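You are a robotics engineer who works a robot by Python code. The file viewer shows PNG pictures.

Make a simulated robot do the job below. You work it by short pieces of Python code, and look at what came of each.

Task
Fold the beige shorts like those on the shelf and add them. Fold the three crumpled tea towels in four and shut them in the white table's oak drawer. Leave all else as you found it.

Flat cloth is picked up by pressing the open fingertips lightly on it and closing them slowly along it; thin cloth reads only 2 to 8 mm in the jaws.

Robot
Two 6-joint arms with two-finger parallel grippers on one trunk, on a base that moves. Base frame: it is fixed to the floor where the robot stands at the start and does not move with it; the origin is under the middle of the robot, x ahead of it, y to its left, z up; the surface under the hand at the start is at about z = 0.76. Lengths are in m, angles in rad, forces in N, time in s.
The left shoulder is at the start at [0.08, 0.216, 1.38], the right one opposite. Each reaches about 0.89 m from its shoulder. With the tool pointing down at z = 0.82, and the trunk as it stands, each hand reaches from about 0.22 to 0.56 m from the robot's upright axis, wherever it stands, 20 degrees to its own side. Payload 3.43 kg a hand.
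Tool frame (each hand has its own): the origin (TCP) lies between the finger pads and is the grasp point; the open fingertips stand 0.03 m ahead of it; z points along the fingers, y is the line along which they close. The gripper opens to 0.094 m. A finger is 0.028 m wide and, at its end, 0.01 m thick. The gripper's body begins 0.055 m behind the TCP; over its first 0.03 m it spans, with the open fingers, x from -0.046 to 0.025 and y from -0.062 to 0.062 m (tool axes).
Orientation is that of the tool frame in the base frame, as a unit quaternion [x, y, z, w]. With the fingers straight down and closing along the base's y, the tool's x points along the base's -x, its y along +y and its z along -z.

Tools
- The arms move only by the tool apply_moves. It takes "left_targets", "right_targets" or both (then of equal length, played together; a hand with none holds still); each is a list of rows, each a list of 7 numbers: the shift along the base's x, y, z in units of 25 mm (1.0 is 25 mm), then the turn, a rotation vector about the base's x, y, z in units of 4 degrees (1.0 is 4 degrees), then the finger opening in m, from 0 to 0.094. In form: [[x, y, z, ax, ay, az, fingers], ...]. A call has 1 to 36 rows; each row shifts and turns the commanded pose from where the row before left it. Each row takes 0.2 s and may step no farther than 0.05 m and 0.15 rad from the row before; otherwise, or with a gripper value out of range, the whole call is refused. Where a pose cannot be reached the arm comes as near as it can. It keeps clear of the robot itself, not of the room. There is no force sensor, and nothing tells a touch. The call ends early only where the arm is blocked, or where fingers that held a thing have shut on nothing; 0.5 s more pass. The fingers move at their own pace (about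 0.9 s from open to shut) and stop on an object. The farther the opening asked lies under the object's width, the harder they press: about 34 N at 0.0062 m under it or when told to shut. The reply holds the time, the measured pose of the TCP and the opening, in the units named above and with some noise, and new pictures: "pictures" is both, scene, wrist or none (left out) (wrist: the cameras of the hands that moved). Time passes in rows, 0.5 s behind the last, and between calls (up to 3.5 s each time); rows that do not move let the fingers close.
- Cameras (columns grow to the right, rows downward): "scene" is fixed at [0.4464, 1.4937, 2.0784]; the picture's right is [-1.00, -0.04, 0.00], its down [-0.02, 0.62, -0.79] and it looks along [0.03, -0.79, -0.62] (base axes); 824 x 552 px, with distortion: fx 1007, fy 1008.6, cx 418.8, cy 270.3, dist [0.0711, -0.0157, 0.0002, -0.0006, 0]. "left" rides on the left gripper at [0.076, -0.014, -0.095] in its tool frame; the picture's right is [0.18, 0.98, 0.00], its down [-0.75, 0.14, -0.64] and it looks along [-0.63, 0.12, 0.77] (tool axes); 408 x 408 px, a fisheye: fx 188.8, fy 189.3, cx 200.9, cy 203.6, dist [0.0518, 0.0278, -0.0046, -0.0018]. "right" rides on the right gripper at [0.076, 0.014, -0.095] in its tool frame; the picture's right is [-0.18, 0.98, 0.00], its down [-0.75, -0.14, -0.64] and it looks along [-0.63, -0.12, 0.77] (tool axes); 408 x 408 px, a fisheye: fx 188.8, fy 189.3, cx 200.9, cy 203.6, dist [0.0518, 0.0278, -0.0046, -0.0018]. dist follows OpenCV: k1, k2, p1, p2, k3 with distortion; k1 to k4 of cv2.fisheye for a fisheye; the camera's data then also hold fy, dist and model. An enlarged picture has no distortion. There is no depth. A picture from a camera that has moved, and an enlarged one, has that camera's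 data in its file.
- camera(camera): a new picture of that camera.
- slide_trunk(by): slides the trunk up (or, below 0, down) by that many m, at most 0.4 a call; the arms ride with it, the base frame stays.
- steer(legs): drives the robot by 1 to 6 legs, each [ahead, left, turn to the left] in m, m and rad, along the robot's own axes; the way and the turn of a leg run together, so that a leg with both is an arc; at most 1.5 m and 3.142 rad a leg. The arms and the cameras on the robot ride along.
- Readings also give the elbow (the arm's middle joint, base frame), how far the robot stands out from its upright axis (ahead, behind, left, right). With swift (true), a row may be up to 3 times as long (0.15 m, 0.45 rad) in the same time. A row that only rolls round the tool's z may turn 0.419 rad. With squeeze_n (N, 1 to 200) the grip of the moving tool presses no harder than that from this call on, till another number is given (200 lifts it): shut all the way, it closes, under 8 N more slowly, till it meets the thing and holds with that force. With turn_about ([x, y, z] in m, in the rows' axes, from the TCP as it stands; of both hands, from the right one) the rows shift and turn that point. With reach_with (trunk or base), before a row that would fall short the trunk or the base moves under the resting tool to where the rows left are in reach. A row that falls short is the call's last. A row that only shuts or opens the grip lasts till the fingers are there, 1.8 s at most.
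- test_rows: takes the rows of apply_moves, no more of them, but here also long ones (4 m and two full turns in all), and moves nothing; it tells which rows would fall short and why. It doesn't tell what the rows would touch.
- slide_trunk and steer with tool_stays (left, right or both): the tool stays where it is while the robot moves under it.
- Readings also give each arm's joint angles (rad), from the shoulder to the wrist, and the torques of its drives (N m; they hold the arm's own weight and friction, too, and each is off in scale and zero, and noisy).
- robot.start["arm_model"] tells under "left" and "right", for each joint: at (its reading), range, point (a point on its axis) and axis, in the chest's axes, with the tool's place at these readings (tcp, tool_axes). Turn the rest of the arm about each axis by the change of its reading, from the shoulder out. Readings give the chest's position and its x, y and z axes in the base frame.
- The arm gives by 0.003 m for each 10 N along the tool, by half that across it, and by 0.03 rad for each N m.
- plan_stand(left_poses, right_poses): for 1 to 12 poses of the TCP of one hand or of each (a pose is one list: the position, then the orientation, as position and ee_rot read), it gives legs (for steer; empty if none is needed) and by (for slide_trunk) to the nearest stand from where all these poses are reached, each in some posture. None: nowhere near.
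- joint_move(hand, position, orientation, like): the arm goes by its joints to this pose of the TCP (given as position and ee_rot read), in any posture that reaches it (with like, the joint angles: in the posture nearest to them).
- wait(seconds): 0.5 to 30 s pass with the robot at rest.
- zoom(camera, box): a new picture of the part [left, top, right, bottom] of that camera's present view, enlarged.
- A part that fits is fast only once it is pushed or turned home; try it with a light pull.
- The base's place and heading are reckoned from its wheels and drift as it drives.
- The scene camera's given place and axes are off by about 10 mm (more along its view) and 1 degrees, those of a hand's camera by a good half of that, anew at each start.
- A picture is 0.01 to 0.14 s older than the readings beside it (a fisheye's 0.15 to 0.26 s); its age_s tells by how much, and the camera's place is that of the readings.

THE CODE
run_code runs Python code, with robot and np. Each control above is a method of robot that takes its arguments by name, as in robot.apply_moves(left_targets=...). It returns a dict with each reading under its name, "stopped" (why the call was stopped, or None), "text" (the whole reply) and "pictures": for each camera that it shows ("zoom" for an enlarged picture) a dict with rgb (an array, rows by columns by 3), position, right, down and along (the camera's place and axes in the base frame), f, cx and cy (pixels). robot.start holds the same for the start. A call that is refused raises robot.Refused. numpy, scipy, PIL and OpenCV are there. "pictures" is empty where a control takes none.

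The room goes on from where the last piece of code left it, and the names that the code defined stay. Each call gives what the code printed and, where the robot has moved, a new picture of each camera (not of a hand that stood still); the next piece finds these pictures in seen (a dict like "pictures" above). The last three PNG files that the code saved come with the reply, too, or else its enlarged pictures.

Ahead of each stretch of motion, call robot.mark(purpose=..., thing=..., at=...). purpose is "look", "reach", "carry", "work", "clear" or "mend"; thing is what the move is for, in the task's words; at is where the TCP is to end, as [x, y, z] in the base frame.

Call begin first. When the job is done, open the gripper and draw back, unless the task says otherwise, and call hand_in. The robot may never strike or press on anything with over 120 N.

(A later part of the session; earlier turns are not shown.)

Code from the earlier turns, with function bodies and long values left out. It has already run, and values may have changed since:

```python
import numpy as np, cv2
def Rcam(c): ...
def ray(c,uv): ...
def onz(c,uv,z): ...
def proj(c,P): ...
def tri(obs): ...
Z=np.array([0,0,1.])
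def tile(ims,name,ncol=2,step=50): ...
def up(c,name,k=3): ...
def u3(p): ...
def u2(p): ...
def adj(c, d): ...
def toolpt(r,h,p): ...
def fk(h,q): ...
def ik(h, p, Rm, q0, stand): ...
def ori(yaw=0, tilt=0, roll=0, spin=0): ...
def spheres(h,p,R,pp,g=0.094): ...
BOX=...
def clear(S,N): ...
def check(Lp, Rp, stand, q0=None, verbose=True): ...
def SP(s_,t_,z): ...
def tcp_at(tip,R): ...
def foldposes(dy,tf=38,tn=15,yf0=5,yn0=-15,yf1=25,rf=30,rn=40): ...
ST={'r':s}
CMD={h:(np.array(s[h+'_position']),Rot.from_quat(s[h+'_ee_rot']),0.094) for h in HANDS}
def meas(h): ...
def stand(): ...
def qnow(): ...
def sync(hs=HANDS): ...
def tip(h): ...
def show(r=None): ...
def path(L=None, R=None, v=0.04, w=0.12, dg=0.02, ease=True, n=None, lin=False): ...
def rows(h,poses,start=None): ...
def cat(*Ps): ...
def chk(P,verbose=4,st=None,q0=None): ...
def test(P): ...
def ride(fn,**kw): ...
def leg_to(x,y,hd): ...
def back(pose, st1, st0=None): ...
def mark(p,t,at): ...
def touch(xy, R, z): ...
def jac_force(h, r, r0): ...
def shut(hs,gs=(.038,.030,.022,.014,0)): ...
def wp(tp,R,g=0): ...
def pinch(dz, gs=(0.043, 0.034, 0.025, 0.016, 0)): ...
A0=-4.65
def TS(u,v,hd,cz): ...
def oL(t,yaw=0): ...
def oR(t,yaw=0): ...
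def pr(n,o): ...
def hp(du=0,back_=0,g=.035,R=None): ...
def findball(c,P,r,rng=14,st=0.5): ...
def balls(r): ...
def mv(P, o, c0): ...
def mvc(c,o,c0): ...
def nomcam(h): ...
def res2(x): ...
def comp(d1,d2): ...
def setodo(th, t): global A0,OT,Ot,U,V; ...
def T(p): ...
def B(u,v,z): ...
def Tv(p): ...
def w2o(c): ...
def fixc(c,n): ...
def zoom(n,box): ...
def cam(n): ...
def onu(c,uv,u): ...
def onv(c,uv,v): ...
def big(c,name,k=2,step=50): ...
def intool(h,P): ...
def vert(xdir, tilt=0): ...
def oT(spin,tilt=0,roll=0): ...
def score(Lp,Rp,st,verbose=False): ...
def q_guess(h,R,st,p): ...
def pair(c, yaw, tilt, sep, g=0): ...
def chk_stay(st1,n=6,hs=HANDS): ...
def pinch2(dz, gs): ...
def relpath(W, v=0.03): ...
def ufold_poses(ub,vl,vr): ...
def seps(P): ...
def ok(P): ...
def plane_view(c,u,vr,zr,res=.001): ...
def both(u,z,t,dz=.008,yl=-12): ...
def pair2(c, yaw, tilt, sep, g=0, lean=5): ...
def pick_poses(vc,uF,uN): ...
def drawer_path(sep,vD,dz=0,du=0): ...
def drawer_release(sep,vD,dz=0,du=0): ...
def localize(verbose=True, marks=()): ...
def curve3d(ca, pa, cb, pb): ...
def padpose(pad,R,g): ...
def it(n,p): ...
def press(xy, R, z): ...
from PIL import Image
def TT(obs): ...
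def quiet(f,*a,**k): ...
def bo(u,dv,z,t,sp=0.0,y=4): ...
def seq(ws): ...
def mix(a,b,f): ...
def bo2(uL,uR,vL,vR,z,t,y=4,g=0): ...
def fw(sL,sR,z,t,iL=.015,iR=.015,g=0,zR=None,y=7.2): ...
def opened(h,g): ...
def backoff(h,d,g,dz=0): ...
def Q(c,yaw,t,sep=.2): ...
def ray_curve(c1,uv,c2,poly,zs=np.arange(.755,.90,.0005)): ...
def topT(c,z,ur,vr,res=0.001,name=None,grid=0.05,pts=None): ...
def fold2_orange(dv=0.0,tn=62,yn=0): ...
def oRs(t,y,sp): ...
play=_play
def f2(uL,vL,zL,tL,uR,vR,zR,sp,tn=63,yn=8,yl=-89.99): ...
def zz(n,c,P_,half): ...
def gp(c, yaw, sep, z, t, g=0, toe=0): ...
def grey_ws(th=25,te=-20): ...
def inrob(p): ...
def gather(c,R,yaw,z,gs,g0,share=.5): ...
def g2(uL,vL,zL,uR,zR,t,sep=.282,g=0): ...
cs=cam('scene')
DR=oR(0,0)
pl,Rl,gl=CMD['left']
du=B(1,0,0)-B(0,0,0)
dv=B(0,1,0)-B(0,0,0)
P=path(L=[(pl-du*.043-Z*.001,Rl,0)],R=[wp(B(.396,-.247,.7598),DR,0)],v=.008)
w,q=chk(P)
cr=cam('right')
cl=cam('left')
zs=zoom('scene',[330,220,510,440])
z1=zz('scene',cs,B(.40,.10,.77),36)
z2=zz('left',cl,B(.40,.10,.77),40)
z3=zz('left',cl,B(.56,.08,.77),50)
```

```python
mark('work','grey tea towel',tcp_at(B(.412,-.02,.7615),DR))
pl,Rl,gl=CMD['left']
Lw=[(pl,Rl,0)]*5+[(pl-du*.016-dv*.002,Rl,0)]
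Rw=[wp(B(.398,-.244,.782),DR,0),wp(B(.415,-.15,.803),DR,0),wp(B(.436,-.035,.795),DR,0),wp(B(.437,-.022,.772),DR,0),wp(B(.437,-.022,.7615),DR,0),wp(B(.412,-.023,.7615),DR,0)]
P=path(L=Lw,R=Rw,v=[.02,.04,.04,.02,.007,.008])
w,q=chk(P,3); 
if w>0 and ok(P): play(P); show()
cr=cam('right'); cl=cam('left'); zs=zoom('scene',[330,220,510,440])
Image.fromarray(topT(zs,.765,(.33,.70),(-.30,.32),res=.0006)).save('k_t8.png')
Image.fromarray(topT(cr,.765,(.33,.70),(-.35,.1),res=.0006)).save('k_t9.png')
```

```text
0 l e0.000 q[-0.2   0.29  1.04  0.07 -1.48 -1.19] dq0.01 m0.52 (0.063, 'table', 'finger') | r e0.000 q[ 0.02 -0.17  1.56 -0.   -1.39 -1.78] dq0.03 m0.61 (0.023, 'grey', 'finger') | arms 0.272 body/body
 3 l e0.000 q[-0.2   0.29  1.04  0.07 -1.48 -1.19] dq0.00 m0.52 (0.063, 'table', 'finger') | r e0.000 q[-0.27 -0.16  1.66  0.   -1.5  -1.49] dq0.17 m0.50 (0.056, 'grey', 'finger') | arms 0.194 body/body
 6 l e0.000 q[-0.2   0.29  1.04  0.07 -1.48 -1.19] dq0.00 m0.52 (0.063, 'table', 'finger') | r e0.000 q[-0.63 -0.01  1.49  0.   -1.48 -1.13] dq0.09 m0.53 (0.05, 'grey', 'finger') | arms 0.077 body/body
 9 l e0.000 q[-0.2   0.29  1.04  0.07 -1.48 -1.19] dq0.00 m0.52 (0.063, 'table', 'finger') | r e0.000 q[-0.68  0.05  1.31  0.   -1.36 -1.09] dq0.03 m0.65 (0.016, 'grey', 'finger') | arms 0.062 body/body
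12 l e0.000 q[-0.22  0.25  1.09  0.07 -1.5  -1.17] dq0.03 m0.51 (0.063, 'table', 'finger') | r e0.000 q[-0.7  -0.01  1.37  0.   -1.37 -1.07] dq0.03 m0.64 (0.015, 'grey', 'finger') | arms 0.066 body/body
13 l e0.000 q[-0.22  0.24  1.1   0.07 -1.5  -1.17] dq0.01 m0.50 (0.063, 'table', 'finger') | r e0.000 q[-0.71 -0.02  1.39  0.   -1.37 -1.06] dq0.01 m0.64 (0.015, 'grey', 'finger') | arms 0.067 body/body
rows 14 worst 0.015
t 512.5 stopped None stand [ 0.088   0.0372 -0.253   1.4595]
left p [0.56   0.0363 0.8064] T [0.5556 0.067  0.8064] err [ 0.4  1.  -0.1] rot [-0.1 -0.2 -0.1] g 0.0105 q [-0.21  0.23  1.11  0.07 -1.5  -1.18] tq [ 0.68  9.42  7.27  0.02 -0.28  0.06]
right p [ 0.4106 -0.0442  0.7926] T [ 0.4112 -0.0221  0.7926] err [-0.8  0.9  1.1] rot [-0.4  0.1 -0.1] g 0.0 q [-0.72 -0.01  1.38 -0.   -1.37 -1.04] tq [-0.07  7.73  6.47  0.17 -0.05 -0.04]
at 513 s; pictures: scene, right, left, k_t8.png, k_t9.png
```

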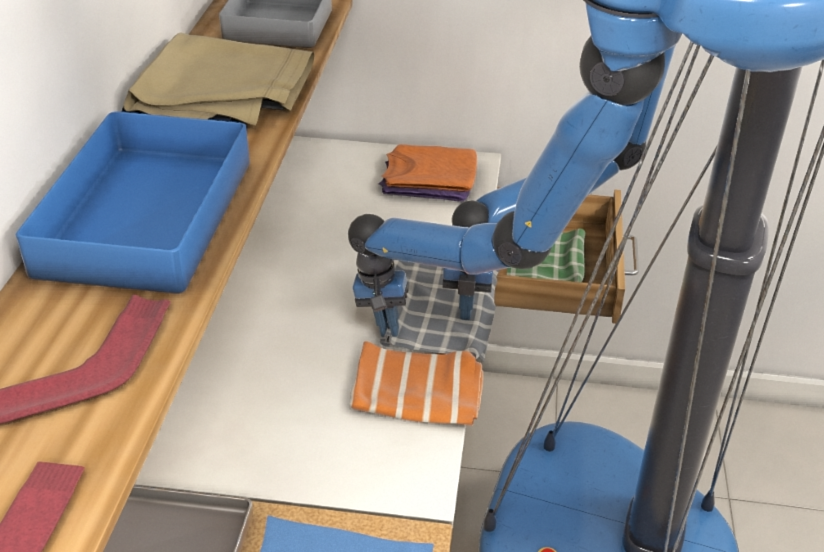

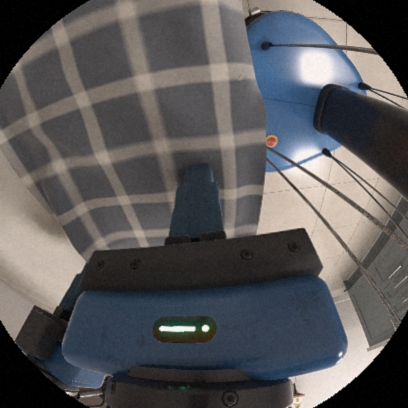

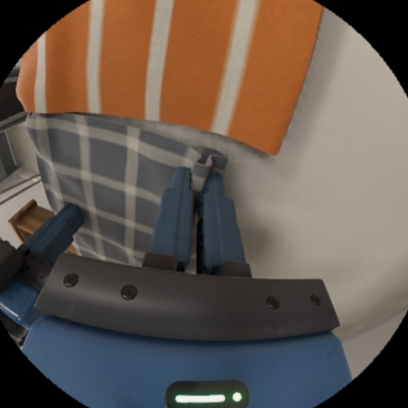

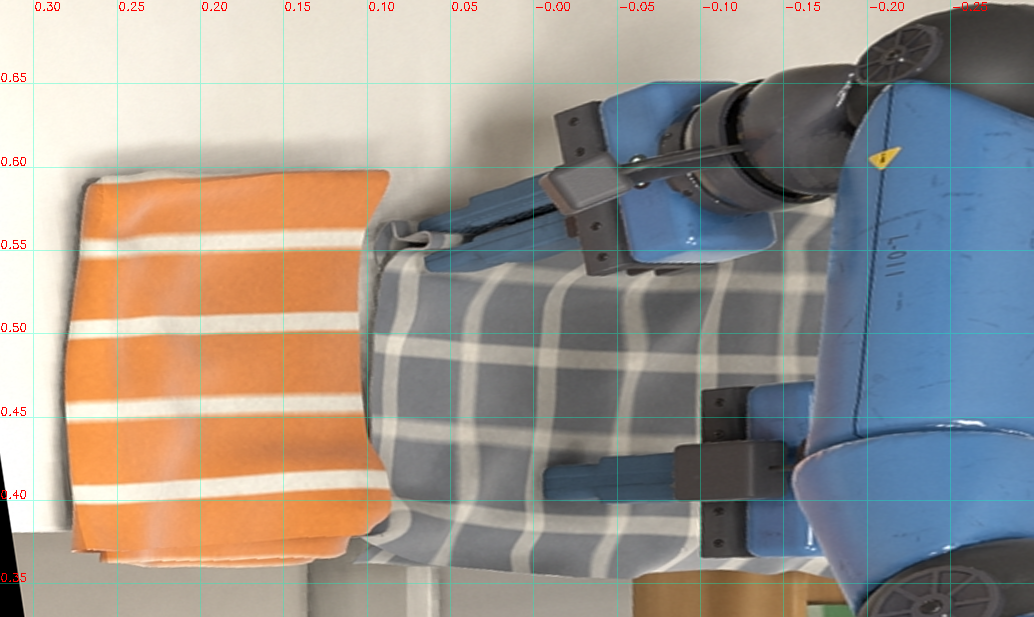

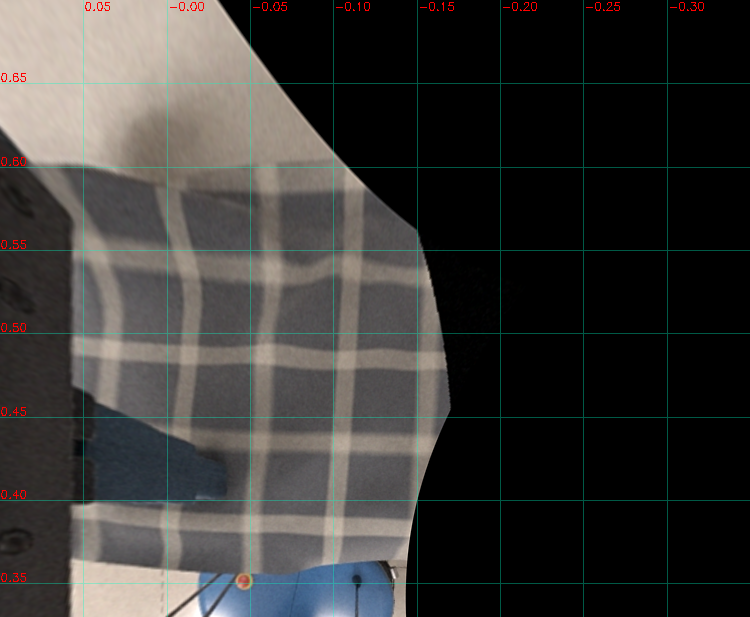

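```python
import linecache
ks=sorted([k for k in linecache.cache if k.startswith('code')],key=lambda s:int(s[4:]))
print(len(ks),ks[-3:])
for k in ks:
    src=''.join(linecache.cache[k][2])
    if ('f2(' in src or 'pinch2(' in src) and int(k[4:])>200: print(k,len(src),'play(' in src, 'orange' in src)
```

```text
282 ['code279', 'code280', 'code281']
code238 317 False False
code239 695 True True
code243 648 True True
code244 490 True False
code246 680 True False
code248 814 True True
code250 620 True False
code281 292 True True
at 513 s; pictures: none, as the robot has not moved
```

```python
vm=-.068
up_=[f2(.563,vm,.7600,0,.385,vm-.019,.7735,-90),f2(.563,-.055,.805,0,.384,-.075,.82,-84,61),f2(.560,-.015,.86,12,.381,-.028,.88,-68,59,6),f2(.557,.035,.90,30,.378,.028,.922,-56,58,6),f2(.555,.085,.918,50,.376,.085,.936,-54,58,6)]
dn_=[f2(.555,.125,.905,59,.376,.13,.922,-60,59,6),f2(.555,.165,.895,58,.376,.173,.906,-66,60,7),f2(.555,.205,.872,52,.376,.215,.878,-76,62,8,-89),f2(.555,.232,.835,45,.376,.245,.838,-86,63,9,-88),f2(.555,.242,.80,40,.376,.254,.803,-90,63,9,-87)]
BOX['grey']=((0.4,-0.3,0.7),(0.78,0.0,0.7606))
sc=(None,wp(B(.365,vm-.02,.7505),oR(63,8),.064))
def sc_all(ws,st):
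    L_,R_=seq(ws); return quiet(score,L_,R_,st)
res=[]
for u in (-.12,-.065,-.02):
  for v in (.08,.14,.2,.26,.315):
    for hd in (-50,-40,-31,-20,-10):
      for cz in (1.25,1.31):
        st=TS(u,v,hd,cz); a=sc_all(up_,st); b=sc_all(up_[-1:]+dn_,st)
        res.append((round(min(a,b),3),round(a,3),round(b,3),u,v,hd,cz))
res.sort(reverse=True); print(*res[:12],sep='\n')
print([r for r in res if r[3]==-.065 and r[5]==-31 and r[6]==1.31])
```

```text
(0.017, 0.017, np.float64(0.029), -0.02, 0.315, -40, 1.25)
(np.float64(0.017), np.float64(0.017), np.float64(0.021), -0.065, 0.315, -50, 1.25)
(0.017, 0.017, np.float64(0.02), -0.02, 0.26, -31, 1.25)
(np.float64(0.016), np.float64(0.016), np.float64(0.016), -0.065, 0.26, -40, 1.25)
(np.float64(0.009), np.float64(0.009), np.float64(0.01), -0.02, 0.2, -20, 1.25)
(np.float64(0.008), np.float64(0.008), np.float64(0.018), -0.02, 0.315, -50, 1.25)
(np.float64(0.007), np.float64(0.007), np.float64(0.014), -0.02, 0.26, -40, 1.25)
(np.float64(0.006), 0.017, np.float64(0.006), -0.02, 0.315, -50, 1.31)
(np.float64(0.006), np.float64(0.012), np.float64(0.006), -0.065, 0.2, -31, 1.25)
(np.float64(0.004), np.float64(0.004), np.float64(0.008), -0.02, 0.2, -31, 1.25)
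(np.float64(0.004), np.float64(0.004), np.float64(0.007), -0.065, 0.26, -50, 1.25)
(np.float64(0.003), np.float64(0.014), np.float64(0.003), -0.12, 0.26, -50, 1.25)
[(-0.122, -0.122, np.float64(0.004), -0.065, 0.26, -31, 1.31), (-0.171, 0.017, -0.171, -0.065, 0.14, -31, 1.31), (-0.228, -0.228, np.float64(0.018), -0.065, 0.315, -31, 1.31), (-0.274, np.float64(0.011), -0.274, -0.065, 0.08, -31, 1.31), (-2.991, -2.991, -0.072, -0.065, 0.2, -31, 1.31)]
at 513 s; pictures: none, as the robot has not moved
```

```python
L_,R_=seq(up_+dn_)
for a_ in [(-.02,.315,-40,1.25),(-.02,.26,-31,1.25),(-.065,.26,-40,1.25)]:
    print(a_); score(L_,R_,TS(*a_),True)
print(ST['r']['text'][:1500])
```

```text
(-0.02, 0.315, -40, 1.25)
 0 l e0.000 q[-0.22  0.95  0.49 -0.   -1.45 -2.23] dq0.61 m0.46 (0.017, 'grey', 'finger') | r e0.000 q[-0.04 -0.02  1.69  0.9  -0.96 -2.63] dq0.90 m0.37 (0.037, 'grey', 'finger') | arms 0.160 body/finger
 1 l e0.000 q[-0.2   0.85  0.83 -0.   -1.69 -2.24] dq0.34 m0.32 (0.062, 'grey', 'finger') | r e0.000 q[-0.07 -0.03  1.86  0.77 -1.07 -2.34] dq0.30 m0.66 (0.071, 'grey', 'finger') | arms 0.160 body/finger
 2 l e0.000 q[-0.11  0.64  1.39  0.15 -1.87 -2.28] dq0.55 m0.13 (0.116, 'grey', 'finger') | r e0.000 q[-0.21 -0.06  2.11  0.55 -1.17 -1.75] dq0.58 m0.46 (0.127, 'grey', 'finger') | arms 0.159 body/finger
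 3 l e0.000 q[ 0.07  0.45  1.77  0.43 -1.86 -2.31] dq0.38 m0.14 (0.125, 'shelf', 'cam') | r e0.000 q[-0.38 -0.06  2.27  0.37 -1.26 -1.33] dq0.42 m0.29 (0.171, 'grey', 'finger') | arms 0.162 body/finger
 4 l e0.000 q[ 0.29  0.27  1.94  0.79 -1.71 -2.41] dq0.35 m0.30 (0.115, 'table', 'upper') | r e0.000 q[-0.57 -0.08  2.34  0.2  -1.27 -1.13] dq0.20 m0.23 (0.201, 'grey', 'finger') | arms 0.167 body/finger
 5 l e0.000 q[ 0.43  0.16  1.93  0.98 -1.63 -2.56] dq0.19 m0.37 (0.121, 'table', 'upper') | r e0.000 q[-0.74 -0.12  2.32  0.06 -1.17 -1.11] dq0.16 m0.25 (0.19, 'table', 'body') | arms 0.167 body/finger
 6 l e0.000 q[ 0.53  0.14  1.95  1.   -1.71 -2.62] dq0.10 m0.30 (0.124, 'table', 'upper') | r e0.000 q[-0.88 -0.14  2.27 -0.06 -1.09 -1.1 ] dq0.14 m0.30 (0.174, 'table', 'body') | arms 0.153 upper/body
 7 l e0.000 q[ 0.59  0.12  1.96  0.93 -1.79 -2.66] dq0.08 m0.22 (0.116, 'table', 'body') | r e0.000 q[-1.01 -0.16  2.17 -0.19 -0.94 -1.13] dq0.14 m0.39 (0.148, 'table', 'body') | arms 0.119 upper/body
 8 l e0.000 q[ 0.61  0.09  1.94  0.81 -1.81 -2.73] dq0.12 m0.19 (0.092, 'table', 'body') | r e0.000 q[-1.1  -0.17  2.04 -0.31 -0.81 -1.17] dq0.14 m0.53 (0.111, 'table', 'finger') | arms 0.089 upper/body
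 9 l e0.000 q[ 0.6   0.07  1.9   0.71 -1.78 -2.77] dq0.10 m0.23 (0.066, 'table', 'body') | r e0.000 q[-1.13 -0.17  1.93 -0.38 -0.71 -1.15] dq0.11 m0.64 (0.08, 'table', 'finger') | arms 0.084 upper/body
(-0.02, 0.26, -31, 1.25)
 0 l e0.000 q[-0.32  0.9   0.61 -0.   -1.5  -2.28] dq0.49 m0.50 (0.017, 'grey', 'finger') | r e0.000 q[ 0.02 -0.2   1.86  0.84 -0.88 -2.55] dq0.90 m0.45 (0.037, 'grey', 'finger') | arms 0.160 body/finger
 1 l e0.000 q[-0.31  0.83  0.89 -0.   -1.71 -2.29] dq0.28 m0.29 (0.062, 'grey', 'finger') | r e0.000 q[-0.03 -0.2   2.04  0.69 -0.99 -2.24] dq0.31 m0.53 (0.071, 'grey', 'finger') | arms 0.160 body/finger
 2 l e0.000 q[-0.2   0.64  1.4   0.16 -1.89 -2.33] dq0.51 m0.12 (0.116, 'grey', 'finger') | r e0.000 q[-0.21 -0.22  2.26  0.42 -1.1  -1.62] dq0.62 m0.30 (0.127, 'grey', 'finger') | arms 0.159 body/finger
 3 l e0.000 q[-0.02  0.46  1.76  0.46 -1.88 -2.36] dq0.35 m0.12 (0.125, 'shelf', 'cam') | r e0.000 q[-0.43 -0.19  2.4   0.19 -1.21 -1.16] dq0.46 m0.16 (0.171, 'grey', 'finger') | arms 0.162 body/finger
 4 l e0.000 q[ 0.2   0.29  1.9   0.82 -1.74 -2.46] dq0.36 m0.27 (0.123, 'table', 'upper') | r e0.000 q[-0.67 -0.17  2.43 -0.02 -1.25 -0.93] dq0.24 m0.13 (0.201, 'grey', 'finger') | arms 0.167 body/finger
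 5 l e0.000 q[ 0.35  0.2   1.88  1.01 -1.68 -2.61] dq0.19 m0.33 (0.128, 'table', 'upper') | r e0.000 q[-0.85 -0.18  2.38 -0.18 -1.18 -0.87] dq0.18 m0.19 (0.19, 'table', 'body') | arms 0.167 upper/body
 6 l e0.000 q[ 0.44  0.18  1.89  1.03 -1.75 -2.66] dq0.09 m0.26 (0.128, 'table', 'body') | r e0.000 q[-0.99 -0.17  2.3  -0.31 -1.13 -0.85] dq0.14 m0.26 (0.174, 'table', 'body') | arms 0.133 upper/body
 7 l e0.000 q[ 0.51  0.16  1.9   0.95 -1.83 -2.71] dq0.08 m0.18 (0.116, 'table', 'body') | r e0.000 q[-1.12 -0.17  2.18 -0.46 -1.02 -0.86] dq0.14 m0.39 (0.148, 'table', 'body') | arms 0.099 upper/body
 8 l e0.000 q[ 0.53  0.14  1.88  0.83 -1.85 -2.78] dq0.13 m0.16 (0.092, 'table', 'body') | r e0.000 q[-1.2  -0.16  2.03 -0.57 -0.91 -0.88] dq0.15 m0.53 (0.111, 'table', 'finger') | arms 0.069 upper/body
 9 l e0.000 q[ 0.51  0.12  1.84  0.72 -1.81 -2.83] dq0.10 m0.17 (0.066, 'table', 'body') | r e0.000 q[-1.22 -0.16  1.92 -0.64 -0.83 -0.85] dq0.11 m0.65 (0.08, 'table', 'finger') | arms 0.065 upper/body
(-0.065, 0.26, -40, 1.25)
 0 l e0.000 q[-0.1   0.86  0.68 -0.   -1.54 -2.34] dq0.42 m0.47 (0.017, 'grey', 'finger') | r e0.000 q[-0.24  0.    1.66  0.77 -0.81 -2.46] dq0.79 m0.54 (0.037, 'grey', 'finger') | arms 0.160 body/finger
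 1 l e0.000 q[-0.09  0.8   0.93 -0.   -1.73 -2.36] dq0.25 m0.28 (0.062, 'grey', 'finger') | r e0.000 q[-0.27  0.    1.83  0.62 -0.94 -2.16] dq0.30 m0.74 (0.071, 'grey', 'finger') | arms 0.160 body/finger
 2 l e0.000 q[ 0.02  0.63  1.4   0.17 -1.9  -2.4 ] dq0.48 m0.11 (0.116, 'grey', 'finger') | r e0.000 q[-0.42  0.    2.05  0.37 -1.08 -1.57] dq0.59 m0.52 (0.127, 'grey', 'finger') | arms 0.153 fore/body
 3 l e0.000 q[ 0.22  0.48  1.73  0.49 -1.9  -2.43] dq0.32 m0.10 (0.125, 'shelf', 'cam') | r e0.000 q[-0.59  0.03  2.18  0.2  -1.21 -1.16] dq0.41 m0.39 (0.171, 'grey', 'finger') | arms 0.159 fore/body
 4 l e0.000 q[ 0.44  0.33  1.85  0.86 -1.78 -2.52] dq0.37 m0.23 (0.132, 'table', 'upper') | r e0.000 q[-0.76  0.04  2.21  0.04 -1.24 -0.98] dq0.19 m0.35 (0.201, 'grey', 'finger') | arms 0.164 upper/body
 5 l e0.000 q[ 0.59  0.25  1.81  1.04 -1.73 -2.66] dq0.18 m0.28 (0.136, 'table', 'upper') | r e0.000 q[-0.9   0.02  2.17 -0.09 -1.16 -0.96] dq0.14 m0.40 (0.19, 'table', 'body') | arms 0.144 upper/body
 6 l e0.000 q[ 0.68  0.24  1.81  1.06 -1.8  -2.72] dq0.09 m0.21 (0.128, 'table', 'body') | r e0.000 q[-1.02  0.02  2.1  -0.19 -1.09 -0.96] dq0.12 m0.46 (0.174, 'table', 'body') | arms 0.111 upper/body
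 7 l e0.000 q[ 0.74  0.23  1.82  0.97 -1.87 -2.77] dq0.09 m0.14 (0.116, 'table', 'body') | r e0.000 q[-1.13  0.01  2.   -0.31 -0.96 -1.01] dq0.13 m0.57 (0.148, 'table', 'body') | arms 0.077 upper/body
 8 l e0.000 q[ 0.76  0.21  1.79  0.84 -1.88 -2.85] dq0.13 m0.12 (0.092, 'table', 'body') | r e0.000 q[-1.19  0.01  1.86 -0.41 -0.83 -1.06] dq0.14 m0.67 (0.111, 'table', 'finger') | arms 0.048 upper/body
 9 l e0.000 q[ 0.74  0.18  1.75  0.73 -1.84 -2.9 ] dq0.11 m0.11 (0.066, 'table', 'body') | r e0.000 q[-1.22  0.01  1.75 -0.48 -0.74 -1.03] dq0.11 m0.65 (0.08, 'table', 'finger') | arms 0.046 upper/body
t: 512.5
left_position: [0.56, 0.0363, 0.8064]
left_ee_rot: [0.725, 0.683, -0.059, -0.062]
left_grip_width: 0.0105
left_joint angles: [-0.211, 0.232, 0.0, 1.114, 0.068, -1.503, -1.176]
left_joint torques: [0.68, 9.42, 0.44, 7.27, 0.02, -0.28, 0.06]
left_elbow: [0.325, 0.169, 1.116]
right_position: [0.4106, -0.0442, 0.7926]
right_ee_rot: [-0.686, 0.728, -0.002, -0.003]
right_grip_width: 0.0
right_joint angles: [-0.721, -0.012, 0.0, 1.384, -0.005, -1.374, -1.042]
right_joint torques: [-0.07, 7.73, 0.41, 6.47, 0.17, -0.05, -0.04]
right_elbow: [0.139, -0.18, 1.097]
left joints allow a turn about the tool's z of: [1.745, -4.189]
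right joints allow a turn about the tool's z of: [4.014, -1.92]
trunk travel left (down, up): [-0.791, 0.049]
robot x, y, heading: [0.088, 0.0372, -0.253]
stands out: [0.54, 0.35, 0.36, 0.37]
chest position: [0.0869, 0.0343, 1.4595]
chest axes: [[0.968, -0.251, 0.0], [0.251, 0.968, 0.0], [0.0, 0.0, 1.0]]
at 513 s; pictures: none, as the robot has not moved
```

```python
def vtest(Lw,Rw,st,show_=True):
    a={}
    for h,W in (('left',Lw),('right',Rw)):
        if W: a[h+'_targets']=rows(h,[back(w,st) for w in W])
    r=robot.test_rows(**a)
    if show_: print(r['text'][:600])
    return 'every row' in r['text']
pre=[(wp(B(.55,-.04,.85),oL(0,-70),.05),wp(B(.31,-.088,.79),oR(56,6),.05))]
L_,R_=seq(pre+up_+dn_)
for a_ in [(-.02,.315,-40,1.25),(-.02,.26,-31,1.25),(-.065,.26,-40,1.25),(0,.34,-42,1.24)]:
    print(a_); vtest(L_,R_,TS(*a_))
```

```text
(-0.02, 0.315, -40, 1.25)
right hand would fall short: row 10, 11 (row 10: the arm would meet the robot's body; short by 0.027 m and 0.105 rad; no clear posture reaches the last pose from here; it does with the base 0.0 m ahead and 0.1 to the left; with reach_with the robot looks for a place from which the rows are in reach)
(-0.02, 0.26, -31, 1.25)
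right hand would fall short: row 9, 10, 11 (row 9: the arm would meet the robot's body; short by 0.021 m and 0.07 rad; no clear posture reaches the last pose from here; it does with the base 0.0 m ahead and 0.1 to the left; with reach_with the robot looks for a place from which the rows are in reach)
(-0.065, 0.26, -40, 1.25)
right hand would fall short: row 8, 9, 10, 11 (row 8: the arm would meet the robot's body; short by 0.013 m and 0.035 rad; no clear posture reaches the last pose from here; it does with the base -0.071 m ahead and 0.071 to the left and the trunk moved by -0.15; with reach_with the robot looks for a place from which the rows are in reach)
(0, 0.34, -42, 1.24)
right hand would fall short: row 11 (row 11: the arm would meet the robot's body; short by 0.014 m and 0.017 rad; no clear posture reaches the last pose from here; it does with the base 0.0 m ahead and 0.1 to the left; with reach_with the robot looks for a place from which the rows are in reach)
at 513 s; pictures: scene
```

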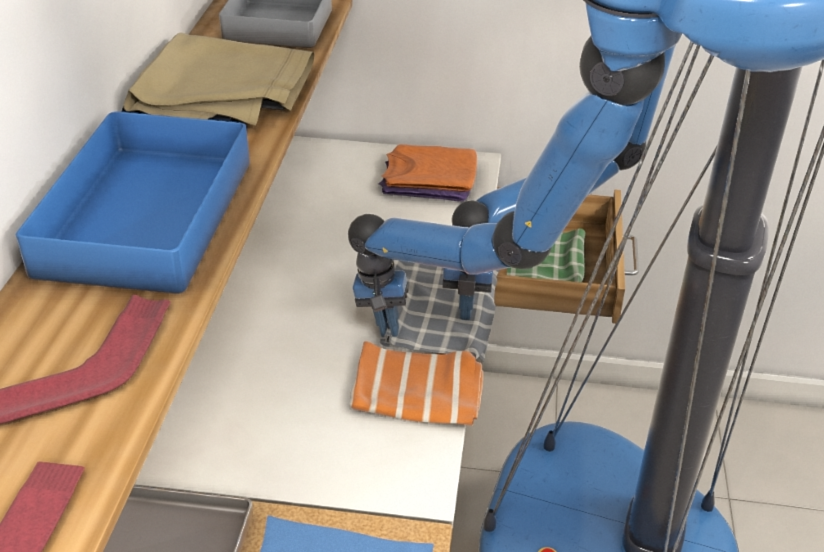

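```python
res=[]
for u in (-.04,-.02,0,.02):
  for v in (.33,.35,.37):
    for hd in (-46,-42,-38,-34):
      for cz in (1.19,1.22,1.25):
        st=TS(u,v,hd,cz); a=sc_all(up_+dn_,st)
        res.append((round(float(a),3),u,v,hd,cz))
res.sort(reverse=True)
L_,R_=seq(pre+up_+dn_)
n=0
for r_ in res[:45]:
    if r_[0]<0.008: break
    g_=vtest(L_,R_,TS(*r_[1:]),False)
    print(r_,g_)
```

```text
(0.017, 0.02, 0.37, -46, 1.25) True
(0.017, 0.02, 0.35, -42, 1.25) False
(0.017, 0, 0.35, -46, 1.25) False
(0.017, 0, 0.33, -42, 1.25) False
(0.017, -0.02, 0.35, -46, 1.25) False
(0.017, -0.02, 0.33, -42, 1.25) False
(0.017, -0.04, 0.33, -46, 1.25) False
(0.016, 0.02, 0.33, -38, 1.25) False
(0.016, -0.02, 0.33, -46, 1.25) False
(0.015, -0.04, 0.35, -46, 1.22) False
(0.015, -0.04, 0.33, -42, 1.22) False
(0.014, 0.02, 0.37, -42, 1.22) True
(0.014, 0.02, 0.35, -46, 1.25) False
(0.014, 0.02, 0.33, -42, 1.25) False
(0.012, 0, 0.37, -46, 1.22) True
(0.012, 0, 0.35, -42, 1.22) True
(0.012, 0, 0.33, -38, 1.22) False
(0.012, 0, 0.33, -46, 1.25) False
(0.011, -0.02, 0.35, -46, 1.22) False
(0.011, -0.02, 0.33, -42, 1.22) False
(0.009, 0.02, 0.37, -46, 1.22) True
(0.009, 0.02, 0.35, -38, 1.22) True
(0.009, 0.02, 0.33, -46, 1.25) False
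(0.009, -0.04, 0.33, -46, 1.22) False
(0.008, 0.02, 0.35, -42, 1.22) False
(0.008, 0, 0.37, -42, 1.19) True
(0.008, 0, 0.35, -38, 1.19) True
at 513 s; pictures: scene
```

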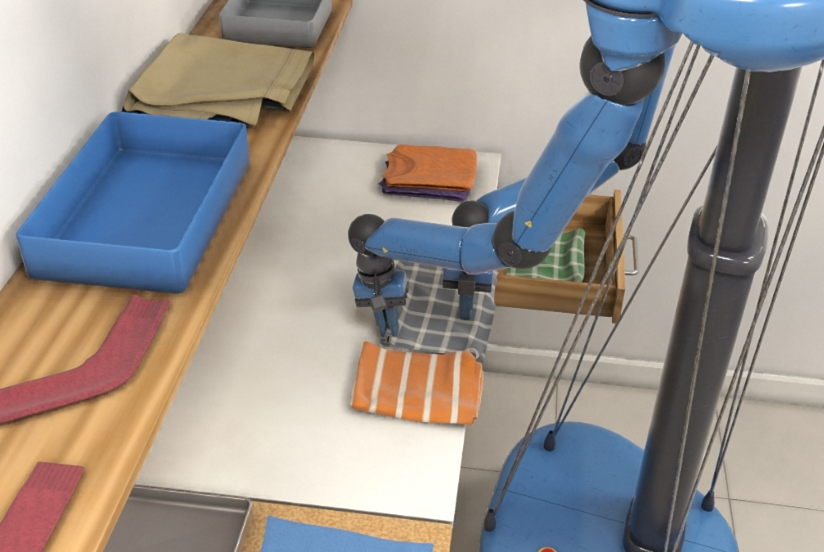

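```python
stH=TS(.02,.37,-45,1.24); stH1=TS(.02,.37,-45,stand()[3])
L_,R_=seq(pre+up_+dn_); print(vtest(L_,R_,stH)); score(L_,R_,stH,True)
mL=wp(B(.47,.06,.88),oL(8,-62),.05); mR=wp(B(.28,.0,.86),oR(45,-5),.04)
bL,bR=back(mL,stH1),back(mR,stH1)
print(T(bL[0]),T(bR[0]))
score([mL],[mR],stH1,True); score([mL],[mR],stH,True)
print(leg_to(*stH[:3]))
```

```text
every row is in reach
True
 0 l e0.000 q[-0.22  0.81  1.1  -0.   -1.9  -1.79] dq0.30 m0.10 (0.107, 'grey', 'finger') | r e0.000 q[ 0.17 -0.06  1.89  0.84 -1.32 -2.63] dq0.84 m0.38 (0.109, 'dr_left', 'cam') | arms 0.228 body/finger
 1 l e0.000 q[-0.23  0.95  0.52 -0.   -1.48 -2.13] dq0.58 m0.49 (0.017, 'grey', 'finger') | r e0.000 q[ 0.04  0.05  1.63  0.96 -1.11 -2.73] dq0.26 m0.27 (0.037, 'grey', 'finger') | arms 0.160 body/finger
 2 l e0.000 q[-0.22  0.86  0.85 -0.   -1.71 -2.14] dq0.32 m0.30 (0.062, 'grey', 'finger') | r e0.000 q[ 0.02  0.05  1.81  0.86 -1.21 -2.45] dq0.28 m0.56 (0.071, 'grey', 'finger') | arms 0.160 body/finger
 3 l e0.000 q[-0.13  0.64  1.42  0.13 -1.89 -2.17] dq0.57 m0.11 (0.116, 'grey', 'finger') | r e0.000 q[-0.1  -0.    2.08  0.69 -1.29 -1.89] dq0.56 m0.48 (0.127, 'grey', 'finger') | arms 0.159 body/finger
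 4 l e0.000 q[ 0.02  0.44  1.83  0.39 -1.87 -2.19] dq0.41 m0.14 (0.113, 'table', 'upper') | r e0.000 q[-0.24 -0.03  2.27  0.55 -1.37 -1.48] dq0.41 m0.29 (0.171, 'grey', 'finger') | arms 0.162 body/finger
 5 l e0.000 q[ 0.23  0.22  2.04  0.71 -1.67 -2.29] dq0.33 m0.33 (0.09, 'table', 'upper') | r e0.000 q[-0.42 -0.07  2.37  0.4  -1.36 -1.29] dq0.18 m0.19 (0.201, 'grey', 'finger') | arms 0.167 body/finger
 6 l e0.000 q[ 0.38  0.09  2.06  0.91 -1.57 -2.45] dq0.19 m0.44 (0.096, 'table', 'upper') | r e0.000 q[-0.58 -0.14  2.38  0.28 -1.24 -1.3 ] dq0.16 m0.19 (0.19, 'table', 'body') | arms 0.167 body/finger
 7 l e0.000 q[ 0.48  0.05  2.09  0.95 -1.64 -2.51] dq0.10 m0.36 (0.101, 'table', 'upper') | r e0.000 q[-0.73 -0.2   2.36  0.17 -1.13 -1.31] dq0.15 m0.21 (0.174, 'table', 'body') | arms 0.167 body/finger
 8 l e0.000 q[ 0.55  0.02  2.12  0.89 -1.74 -2.55] dq0.09 m0.27 (0.106, 'table', 'upper') | r e0.000 q[-0.89 -0.25  2.28  0.04 -0.95 -1.37] dq0.17 m0.28 (0.148, 'table', 'body') | arms 0.152 upper/body
 9 l e0.000 q[ 0.58 -0.01  2.1   0.78 -1.77 -2.61] dq0.11 m0.24 (0.092, 'table', 'body') | r e0.000 q[-0.99 -0.28  2.16 -0.06 -0.79 -1.44] dq0.16 m0.40 (0.111, 'table', 'finger') | arms 0.125 upper/body
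10 l e0.000 q[ 0.56 -0.04  2.05  0.68 -1.74 -2.65] dq0.10 m0.27 (0.066, 'table', 'body') | r e0.000 q[-1.03 -0.28  2.06 -0.12 -0.68 -1.44] dq0.11 m0.51 (0.08, 'table', 'finger') | arms 0.118 upper/body
[0.6271 0.0355 0.9097] [ 0.4878 -0.1324  0.8812]
 0 l e0.000 q[-0.25  0.23  1.44  0.01 -1.54 -1.62] dq0.47 m0.47 (0.146, 'grey', 'finger') | r e0.000 q[-0.13 -0.3   1.74  0.55 -0.82 -2.39] dq1.00 m0.62 (0.173, 'grey', 'finger') | arms 0.163 body/body
 0 l e0.066 q[-0.25  0.42  1.9   0.01 -2.01 -1.62] dq0.80 m0.00 (0.119, 'table', 'upper') | r e0.000 q[-0.13 -0.22  2.39  0.39 -1.47 -2.03] dq1.29 m0.18 (0.173, 'grey', 'finger') | arms 0.163 body/body
[-0.2150593905350598, 0.2644825963287327, -0.590907344806995]
at 513 s; pictures: scene
```

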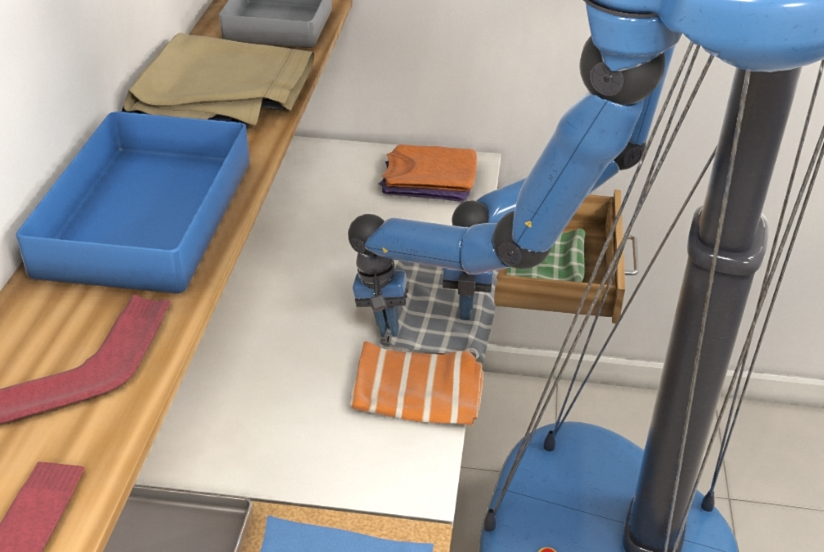

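```python
mL=wp(B(.49,.05,.865),oL(22,-62),.05); mR=wp(B(.28,.0,.86),oR(45,-5),.04)
bL,bR=back(mL,stH1),back(mR,stH1)
print(T(bL[0]),T(bR[0]))
print(score([mL],[mR],stH1,True), score([mL],[mR],stH,True))
pl,Rl,gl=CMD['left']
Lw=[(pl,Rl,.026),(pl+Z*.045+du*.008,Rl,.032),bL]
Rw=[wp(B(.411,-.023,.772),DR,0),wp(B(.418,-.04,.81),oR(6,3),.008),bR]
P=path(Lw,Rw,v=.035,w=.13,dg=.013)
w,q=chk(P,3)
if w>0 and ok(P):
    mark('clear','grey tea towel',bL[0])
    play(P); show()
    zs=zoom('scene',[330,220,510,440])
    Image.fromarray(topT(zs,.765,(.33,.70),(-.30,.32),res=.0006)).save('k_t10.png')
```

```text
[0.643  0.0417 0.8928] [ 0.4878 -0.1324  0.8812]
 0 l e0.000 q[-0.21  0.13  1.48  0.03 -1.23 -1.66] dq0.57 m0.77 (0.136, 'grey', 'finger') | r e0.000 q[-0.13 -0.3   1.74  0.55 -0.82 -2.39] dq1.00 m0.62 (0.173, 'grey', 'finger') | arms 0.164 body/finger
 0 l e0.000 q[-0.21  0.29  1.99  0.03 -1.9  -1.64] dq0.89 m0.11 (0.107, 'table', 'upper') | r e0.000 q[-0.13 -0.22  2.39  0.39 -1.47 -2.03] dq1.29 m0.18 (0.173, 'grey', 'finger') | arms 0.164 body/finger
0.0924468803385627 0.016058357508737065
 0 l e0.000 q[-0.22  0.24  1.1   0.07 -1.5  -1.17] dq0.01 m0.50 (0.063, 'table', 'finger') | r e0.000 q[-0.71 -0.02  1.39  0.   -1.37 -1.06] dq0.02 m0.64 (0.019, 'grey', 'finger') | arms 0.067 body/body
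 3 l e0.000 q[-0.22  0.22  1.24  0.07 -1.62 -1.16] dq0.14 m0.38 (0.089, 'grey', 'finger') | r e0.000 q[-0.7  -0.1   1.6  -0.03 -1.43 -1.1 ] dq0.16 m0.58 (0.058, 'grey', 'finger') | arms 0.082 body/body
 6 l e0.000 q[-0.22  0.15  1.45  0.02 -1.56 -1.34] dq0.07 m0.44 (0.118, 'grey', 'finger') | r e0.000 q[-0.55 -0.27  1.81 -0.01 -1.18 -1.43] dq0.13 m0.75 (0.087, 'grey', 'finger') | arms 0.126 body/body
 9 l e0.000 q[-0.22  0.13  1.51  0.02 -1.35 -1.56] dq0.08 m0.66 (0.125, 'grey', 'finger') | r e0.000 q[-0.27 -0.32  1.81  0.3  -0.88 -2.03] dq0.24 m0.75 (0.094, 'grey', 'finger') | arms 0.156 body/body
11 l e0.000 q[-0.21  0.13  1.48  0.03 -1.23 -1.66] dq0.04 m0.77 (0.121, 'grey', 'finger') | r e0.000 q[-0.13 -0.3   1.74  0.55 -0.82 -2.39] dq0.12 m0.62 (0.091, 'grey', 'finger') | arms 0.164 body/finger
rows 12 worst 0.019
t 516.4 stopped None stand [ 0.088   0.0372 -0.253   1.4595]
left p [0.6461 0.0064 0.8934] T [0.6433 0.0422 0.8934] err [0.3 0.5 0.6] rot [0.  0.1 0.2] g 0.0493 q [-0.2   0.13  1.49  0.04 -1.24 -1.67] tq [ 0.69  8.34  9.43 -0.05  0.49  0.12]
right p [ 0.4795 -0.1578  0.8814] T [ 0.4866 -0.1315  0.8814] err [-1.2  0.9  0.2] rot [-0.1 -0.  -0.2] g 0.0409 q [-0.15 -0.3   1.74  0.53 -0.81 -2.36] tq [-0.26  3.7   8.    0.45  0.64 -0.06]
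at 516 s; pictures: scene, right, left, k_t10.png
```

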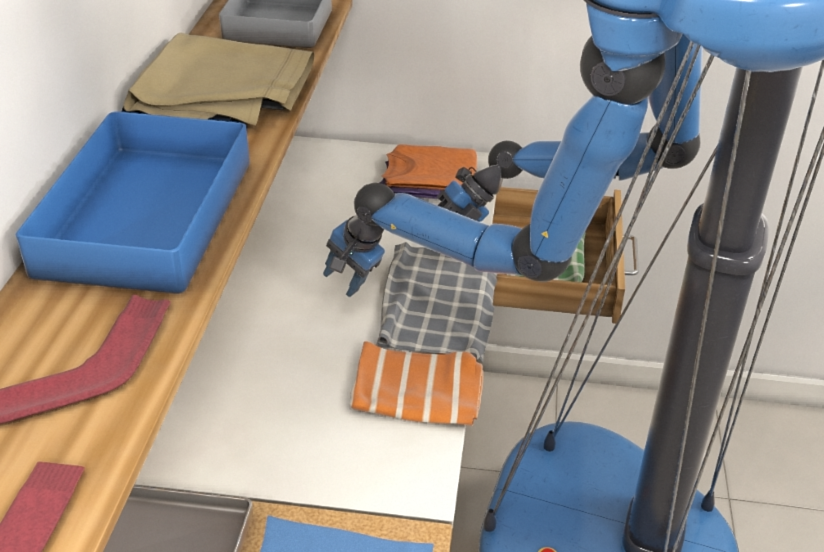

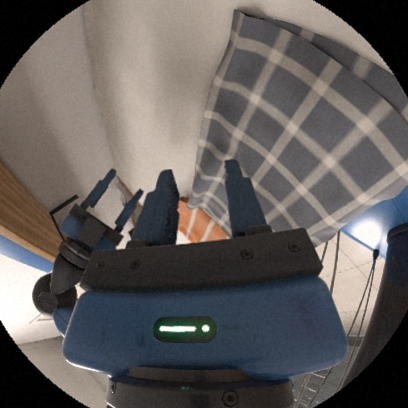

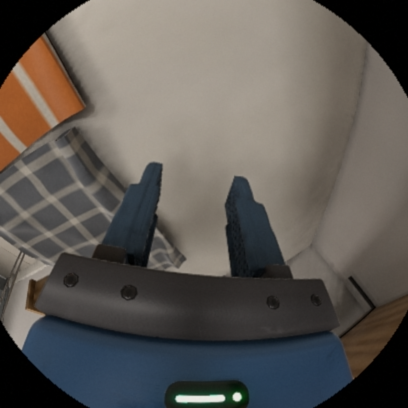

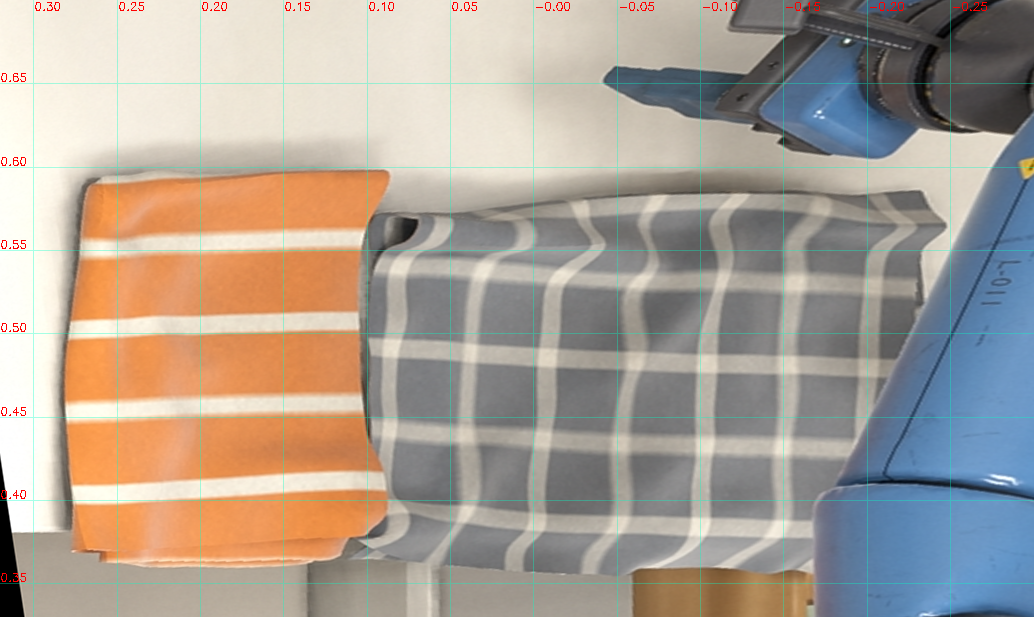

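```python
cr=cam('right'); cl=cam('left')
a=topT(cr,.765,(.33,.66),(-.30,.15),res=.0006); b=topT(cl,.765,(.33,.66),(-.30,.15),res=.0006)
Image.fromarray(np.hstack([a,b])).save('k_t11.png')
z1=zoom('scene',[365,235,505,365]); Image.fromarray(z1['rgb']).save('k_z4.png')
z2=zz('left',cl,B(.55,.03,.775),70); z3=zz('right',cr,B(.57,-.15,.775),100)
Image.fromarray(np.hstack([z2['rgb'],z3['rgb']])).resize((1500,750),Image.LANCZOS).save('k_z5.png')
```

```text
at 516 s; pictures: k_t11.png, k_z4.png, k_z5.png
```

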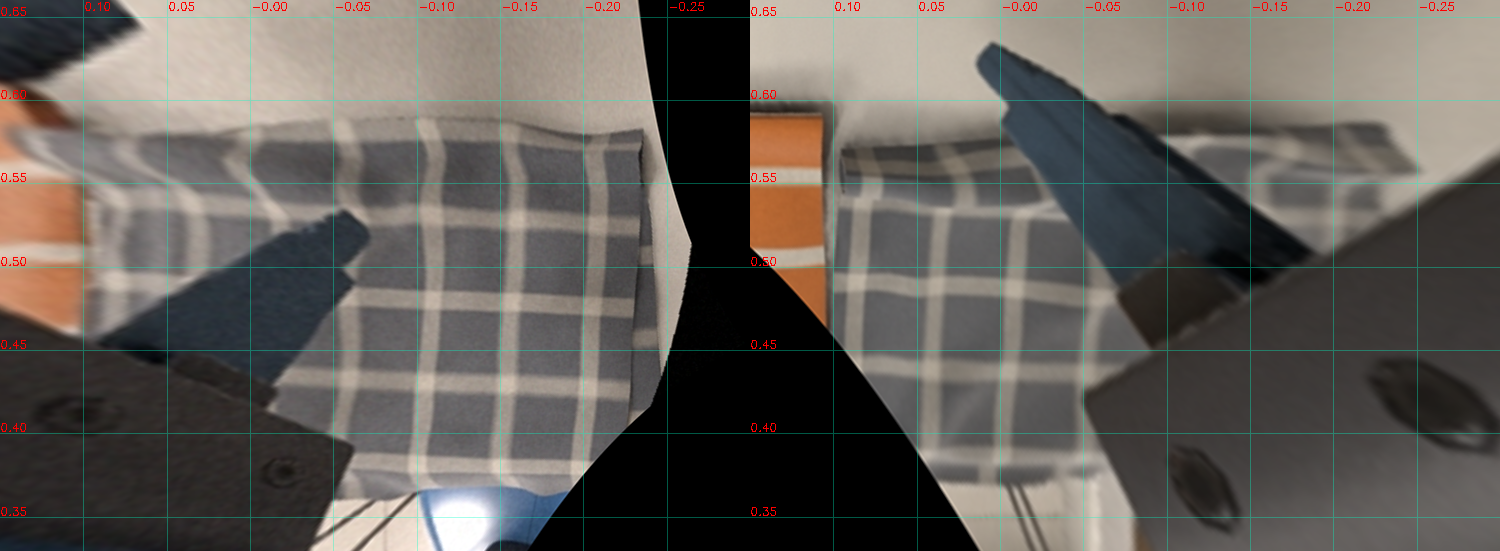

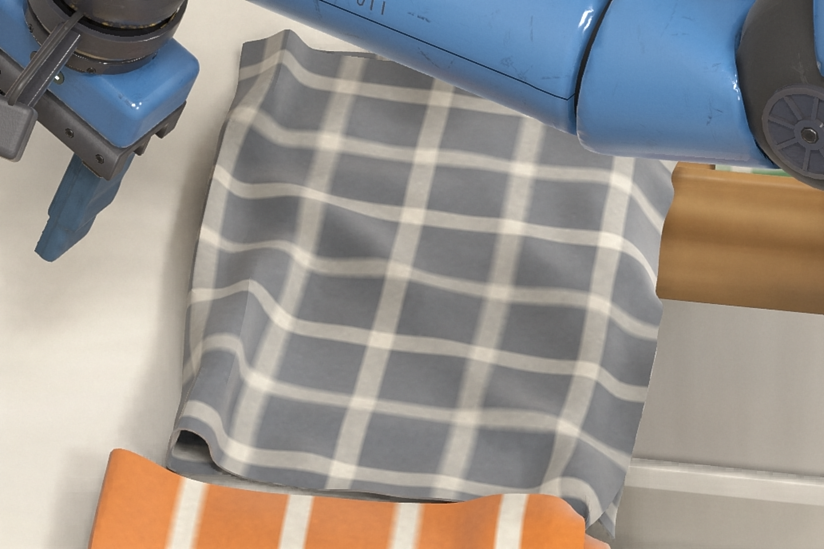

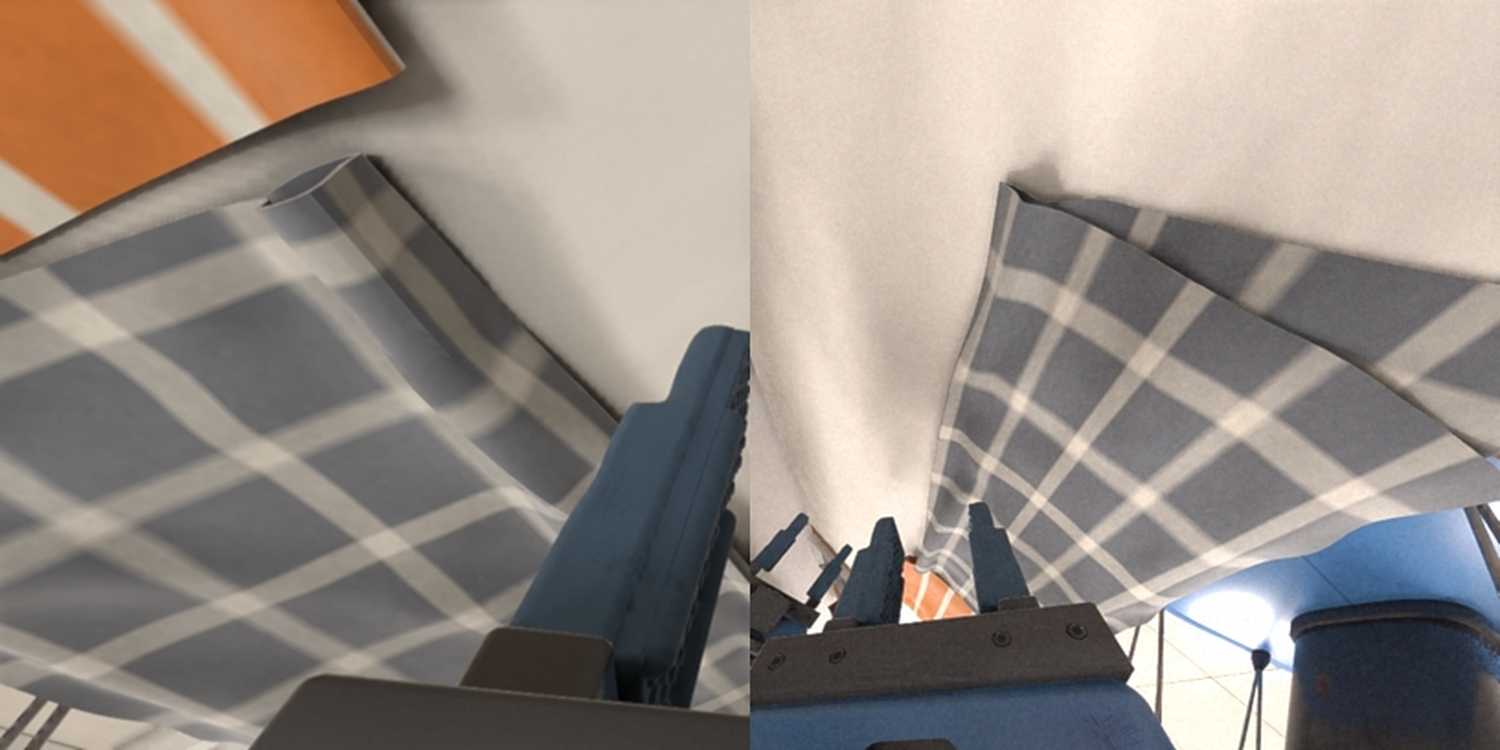

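```python
mark('reach','grey tea towel',mL[0])
r=ride(robot.steer,legs=[leg_to(*stH[:3])]); localize(); sync(); show()
r=ride(robot.slide_trunk,by=float(1.24-stand()[3]),tool_stays='both'); localize(); sync(); show()
print(T(np.array([*stand()[:2],0])),np.degrees(stand()[2])-A0)
```

```text
localize 3 [-0.0006 -0.0005  0.0022] [-0.1 -1.4 -0.2  0.5  0.3  1.3] total -1.37
t 519.3 stopped None stand [ 0.0471  0.3734 -0.858   1.4595]
left p [0.4969 0.0336 0.893 ] T [0.4929 0.0611 0.893 ] err [0. 0. 0.] rot [0. 0. 0.] g 0.0493 q [-0.2   0.13  1.49  0.04 -1.24 -1.68] tq [ 0.64  8.78  8.82 -0.08  0.46  0.09]
right p [ 0.267  -0.0071  0.8813] T [0.2659 0.0066 0.8813] err [0. 0. 0.] rot [0. 0. 0.] g 0.0409 q [-0.15 -0.3   1.74  0.52 -0.81 -2.35] tq [ 0.37  4.36  7.64  0.59  0.54 -0.14]
localize 2 [ 0.0003 -0.0005 -0.0005] [-0.1 -0.4  0.3  0.9] total -1.4
t 523.2 stopped None stand [ 0.0472  0.3738 -0.858   1.2412]
left p [0.4977 0.0348 0.8934] T [0.4938 0.0617 0.8934] err [0. 0. 0.] rot [0. 0. 0.] g 0.0493 q [-0.2   0.29  1.99  0.04 -1.9  -1.65] tq [ 0.7   9.55  7.3  -0.08  0.56  0.07]
right p [ 0.2675 -0.0056  0.8821] T [0.2665 0.0075 0.8821] err [0. 0. 0.] rot [0. 0. 0.] g 0.0409 q [-0.16 -0.22  2.39  0.37 -1.47 -2.01] tq [-0.07  4.59  7.07  0.33  0.89 -0.05]
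[0.0237 0.3729 0.    ] -45.70954143176804
at 523 s; pictures: scene, right, left
```

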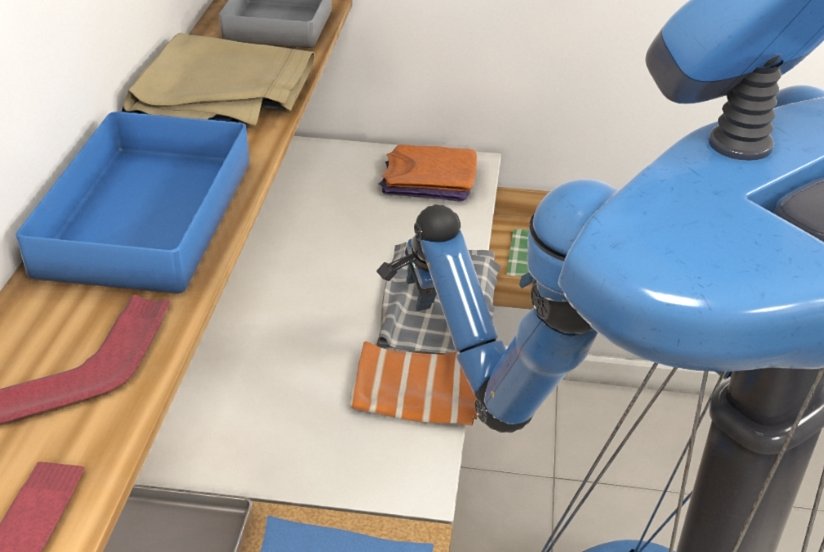

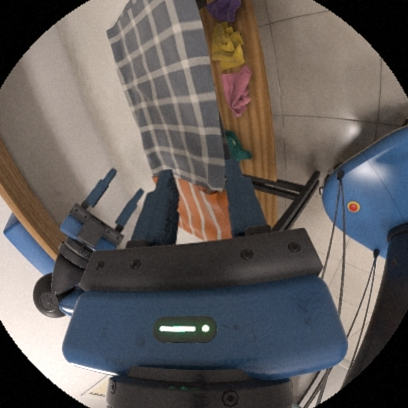

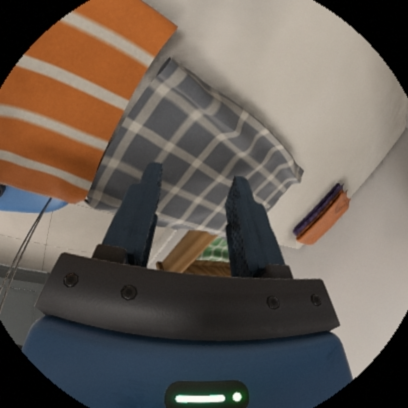

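```python
cr=cam('right'); cl=cam('left')
a=topT(cr,.765,(.33,.66),(-.30,.3),res=.0007); b=topT(cl,.765,(.33,.66),(-.30,.3),res=.0007)
Image.fromarray(np.vstack([a,b])).save('k_t12.png')
z3=zz('right',cr,B(.37,-.07,.75),100)
Image.fromarray(z3['rgb']).resize((900,900),Image.LANCZOS).save('k_z6.png')
print(T(np.array(cr['position'])))
```

```text
[ 0.1703 -0.0633  0.9469]
at 523 s; pictures: k_t12.png, k_z6.png
```

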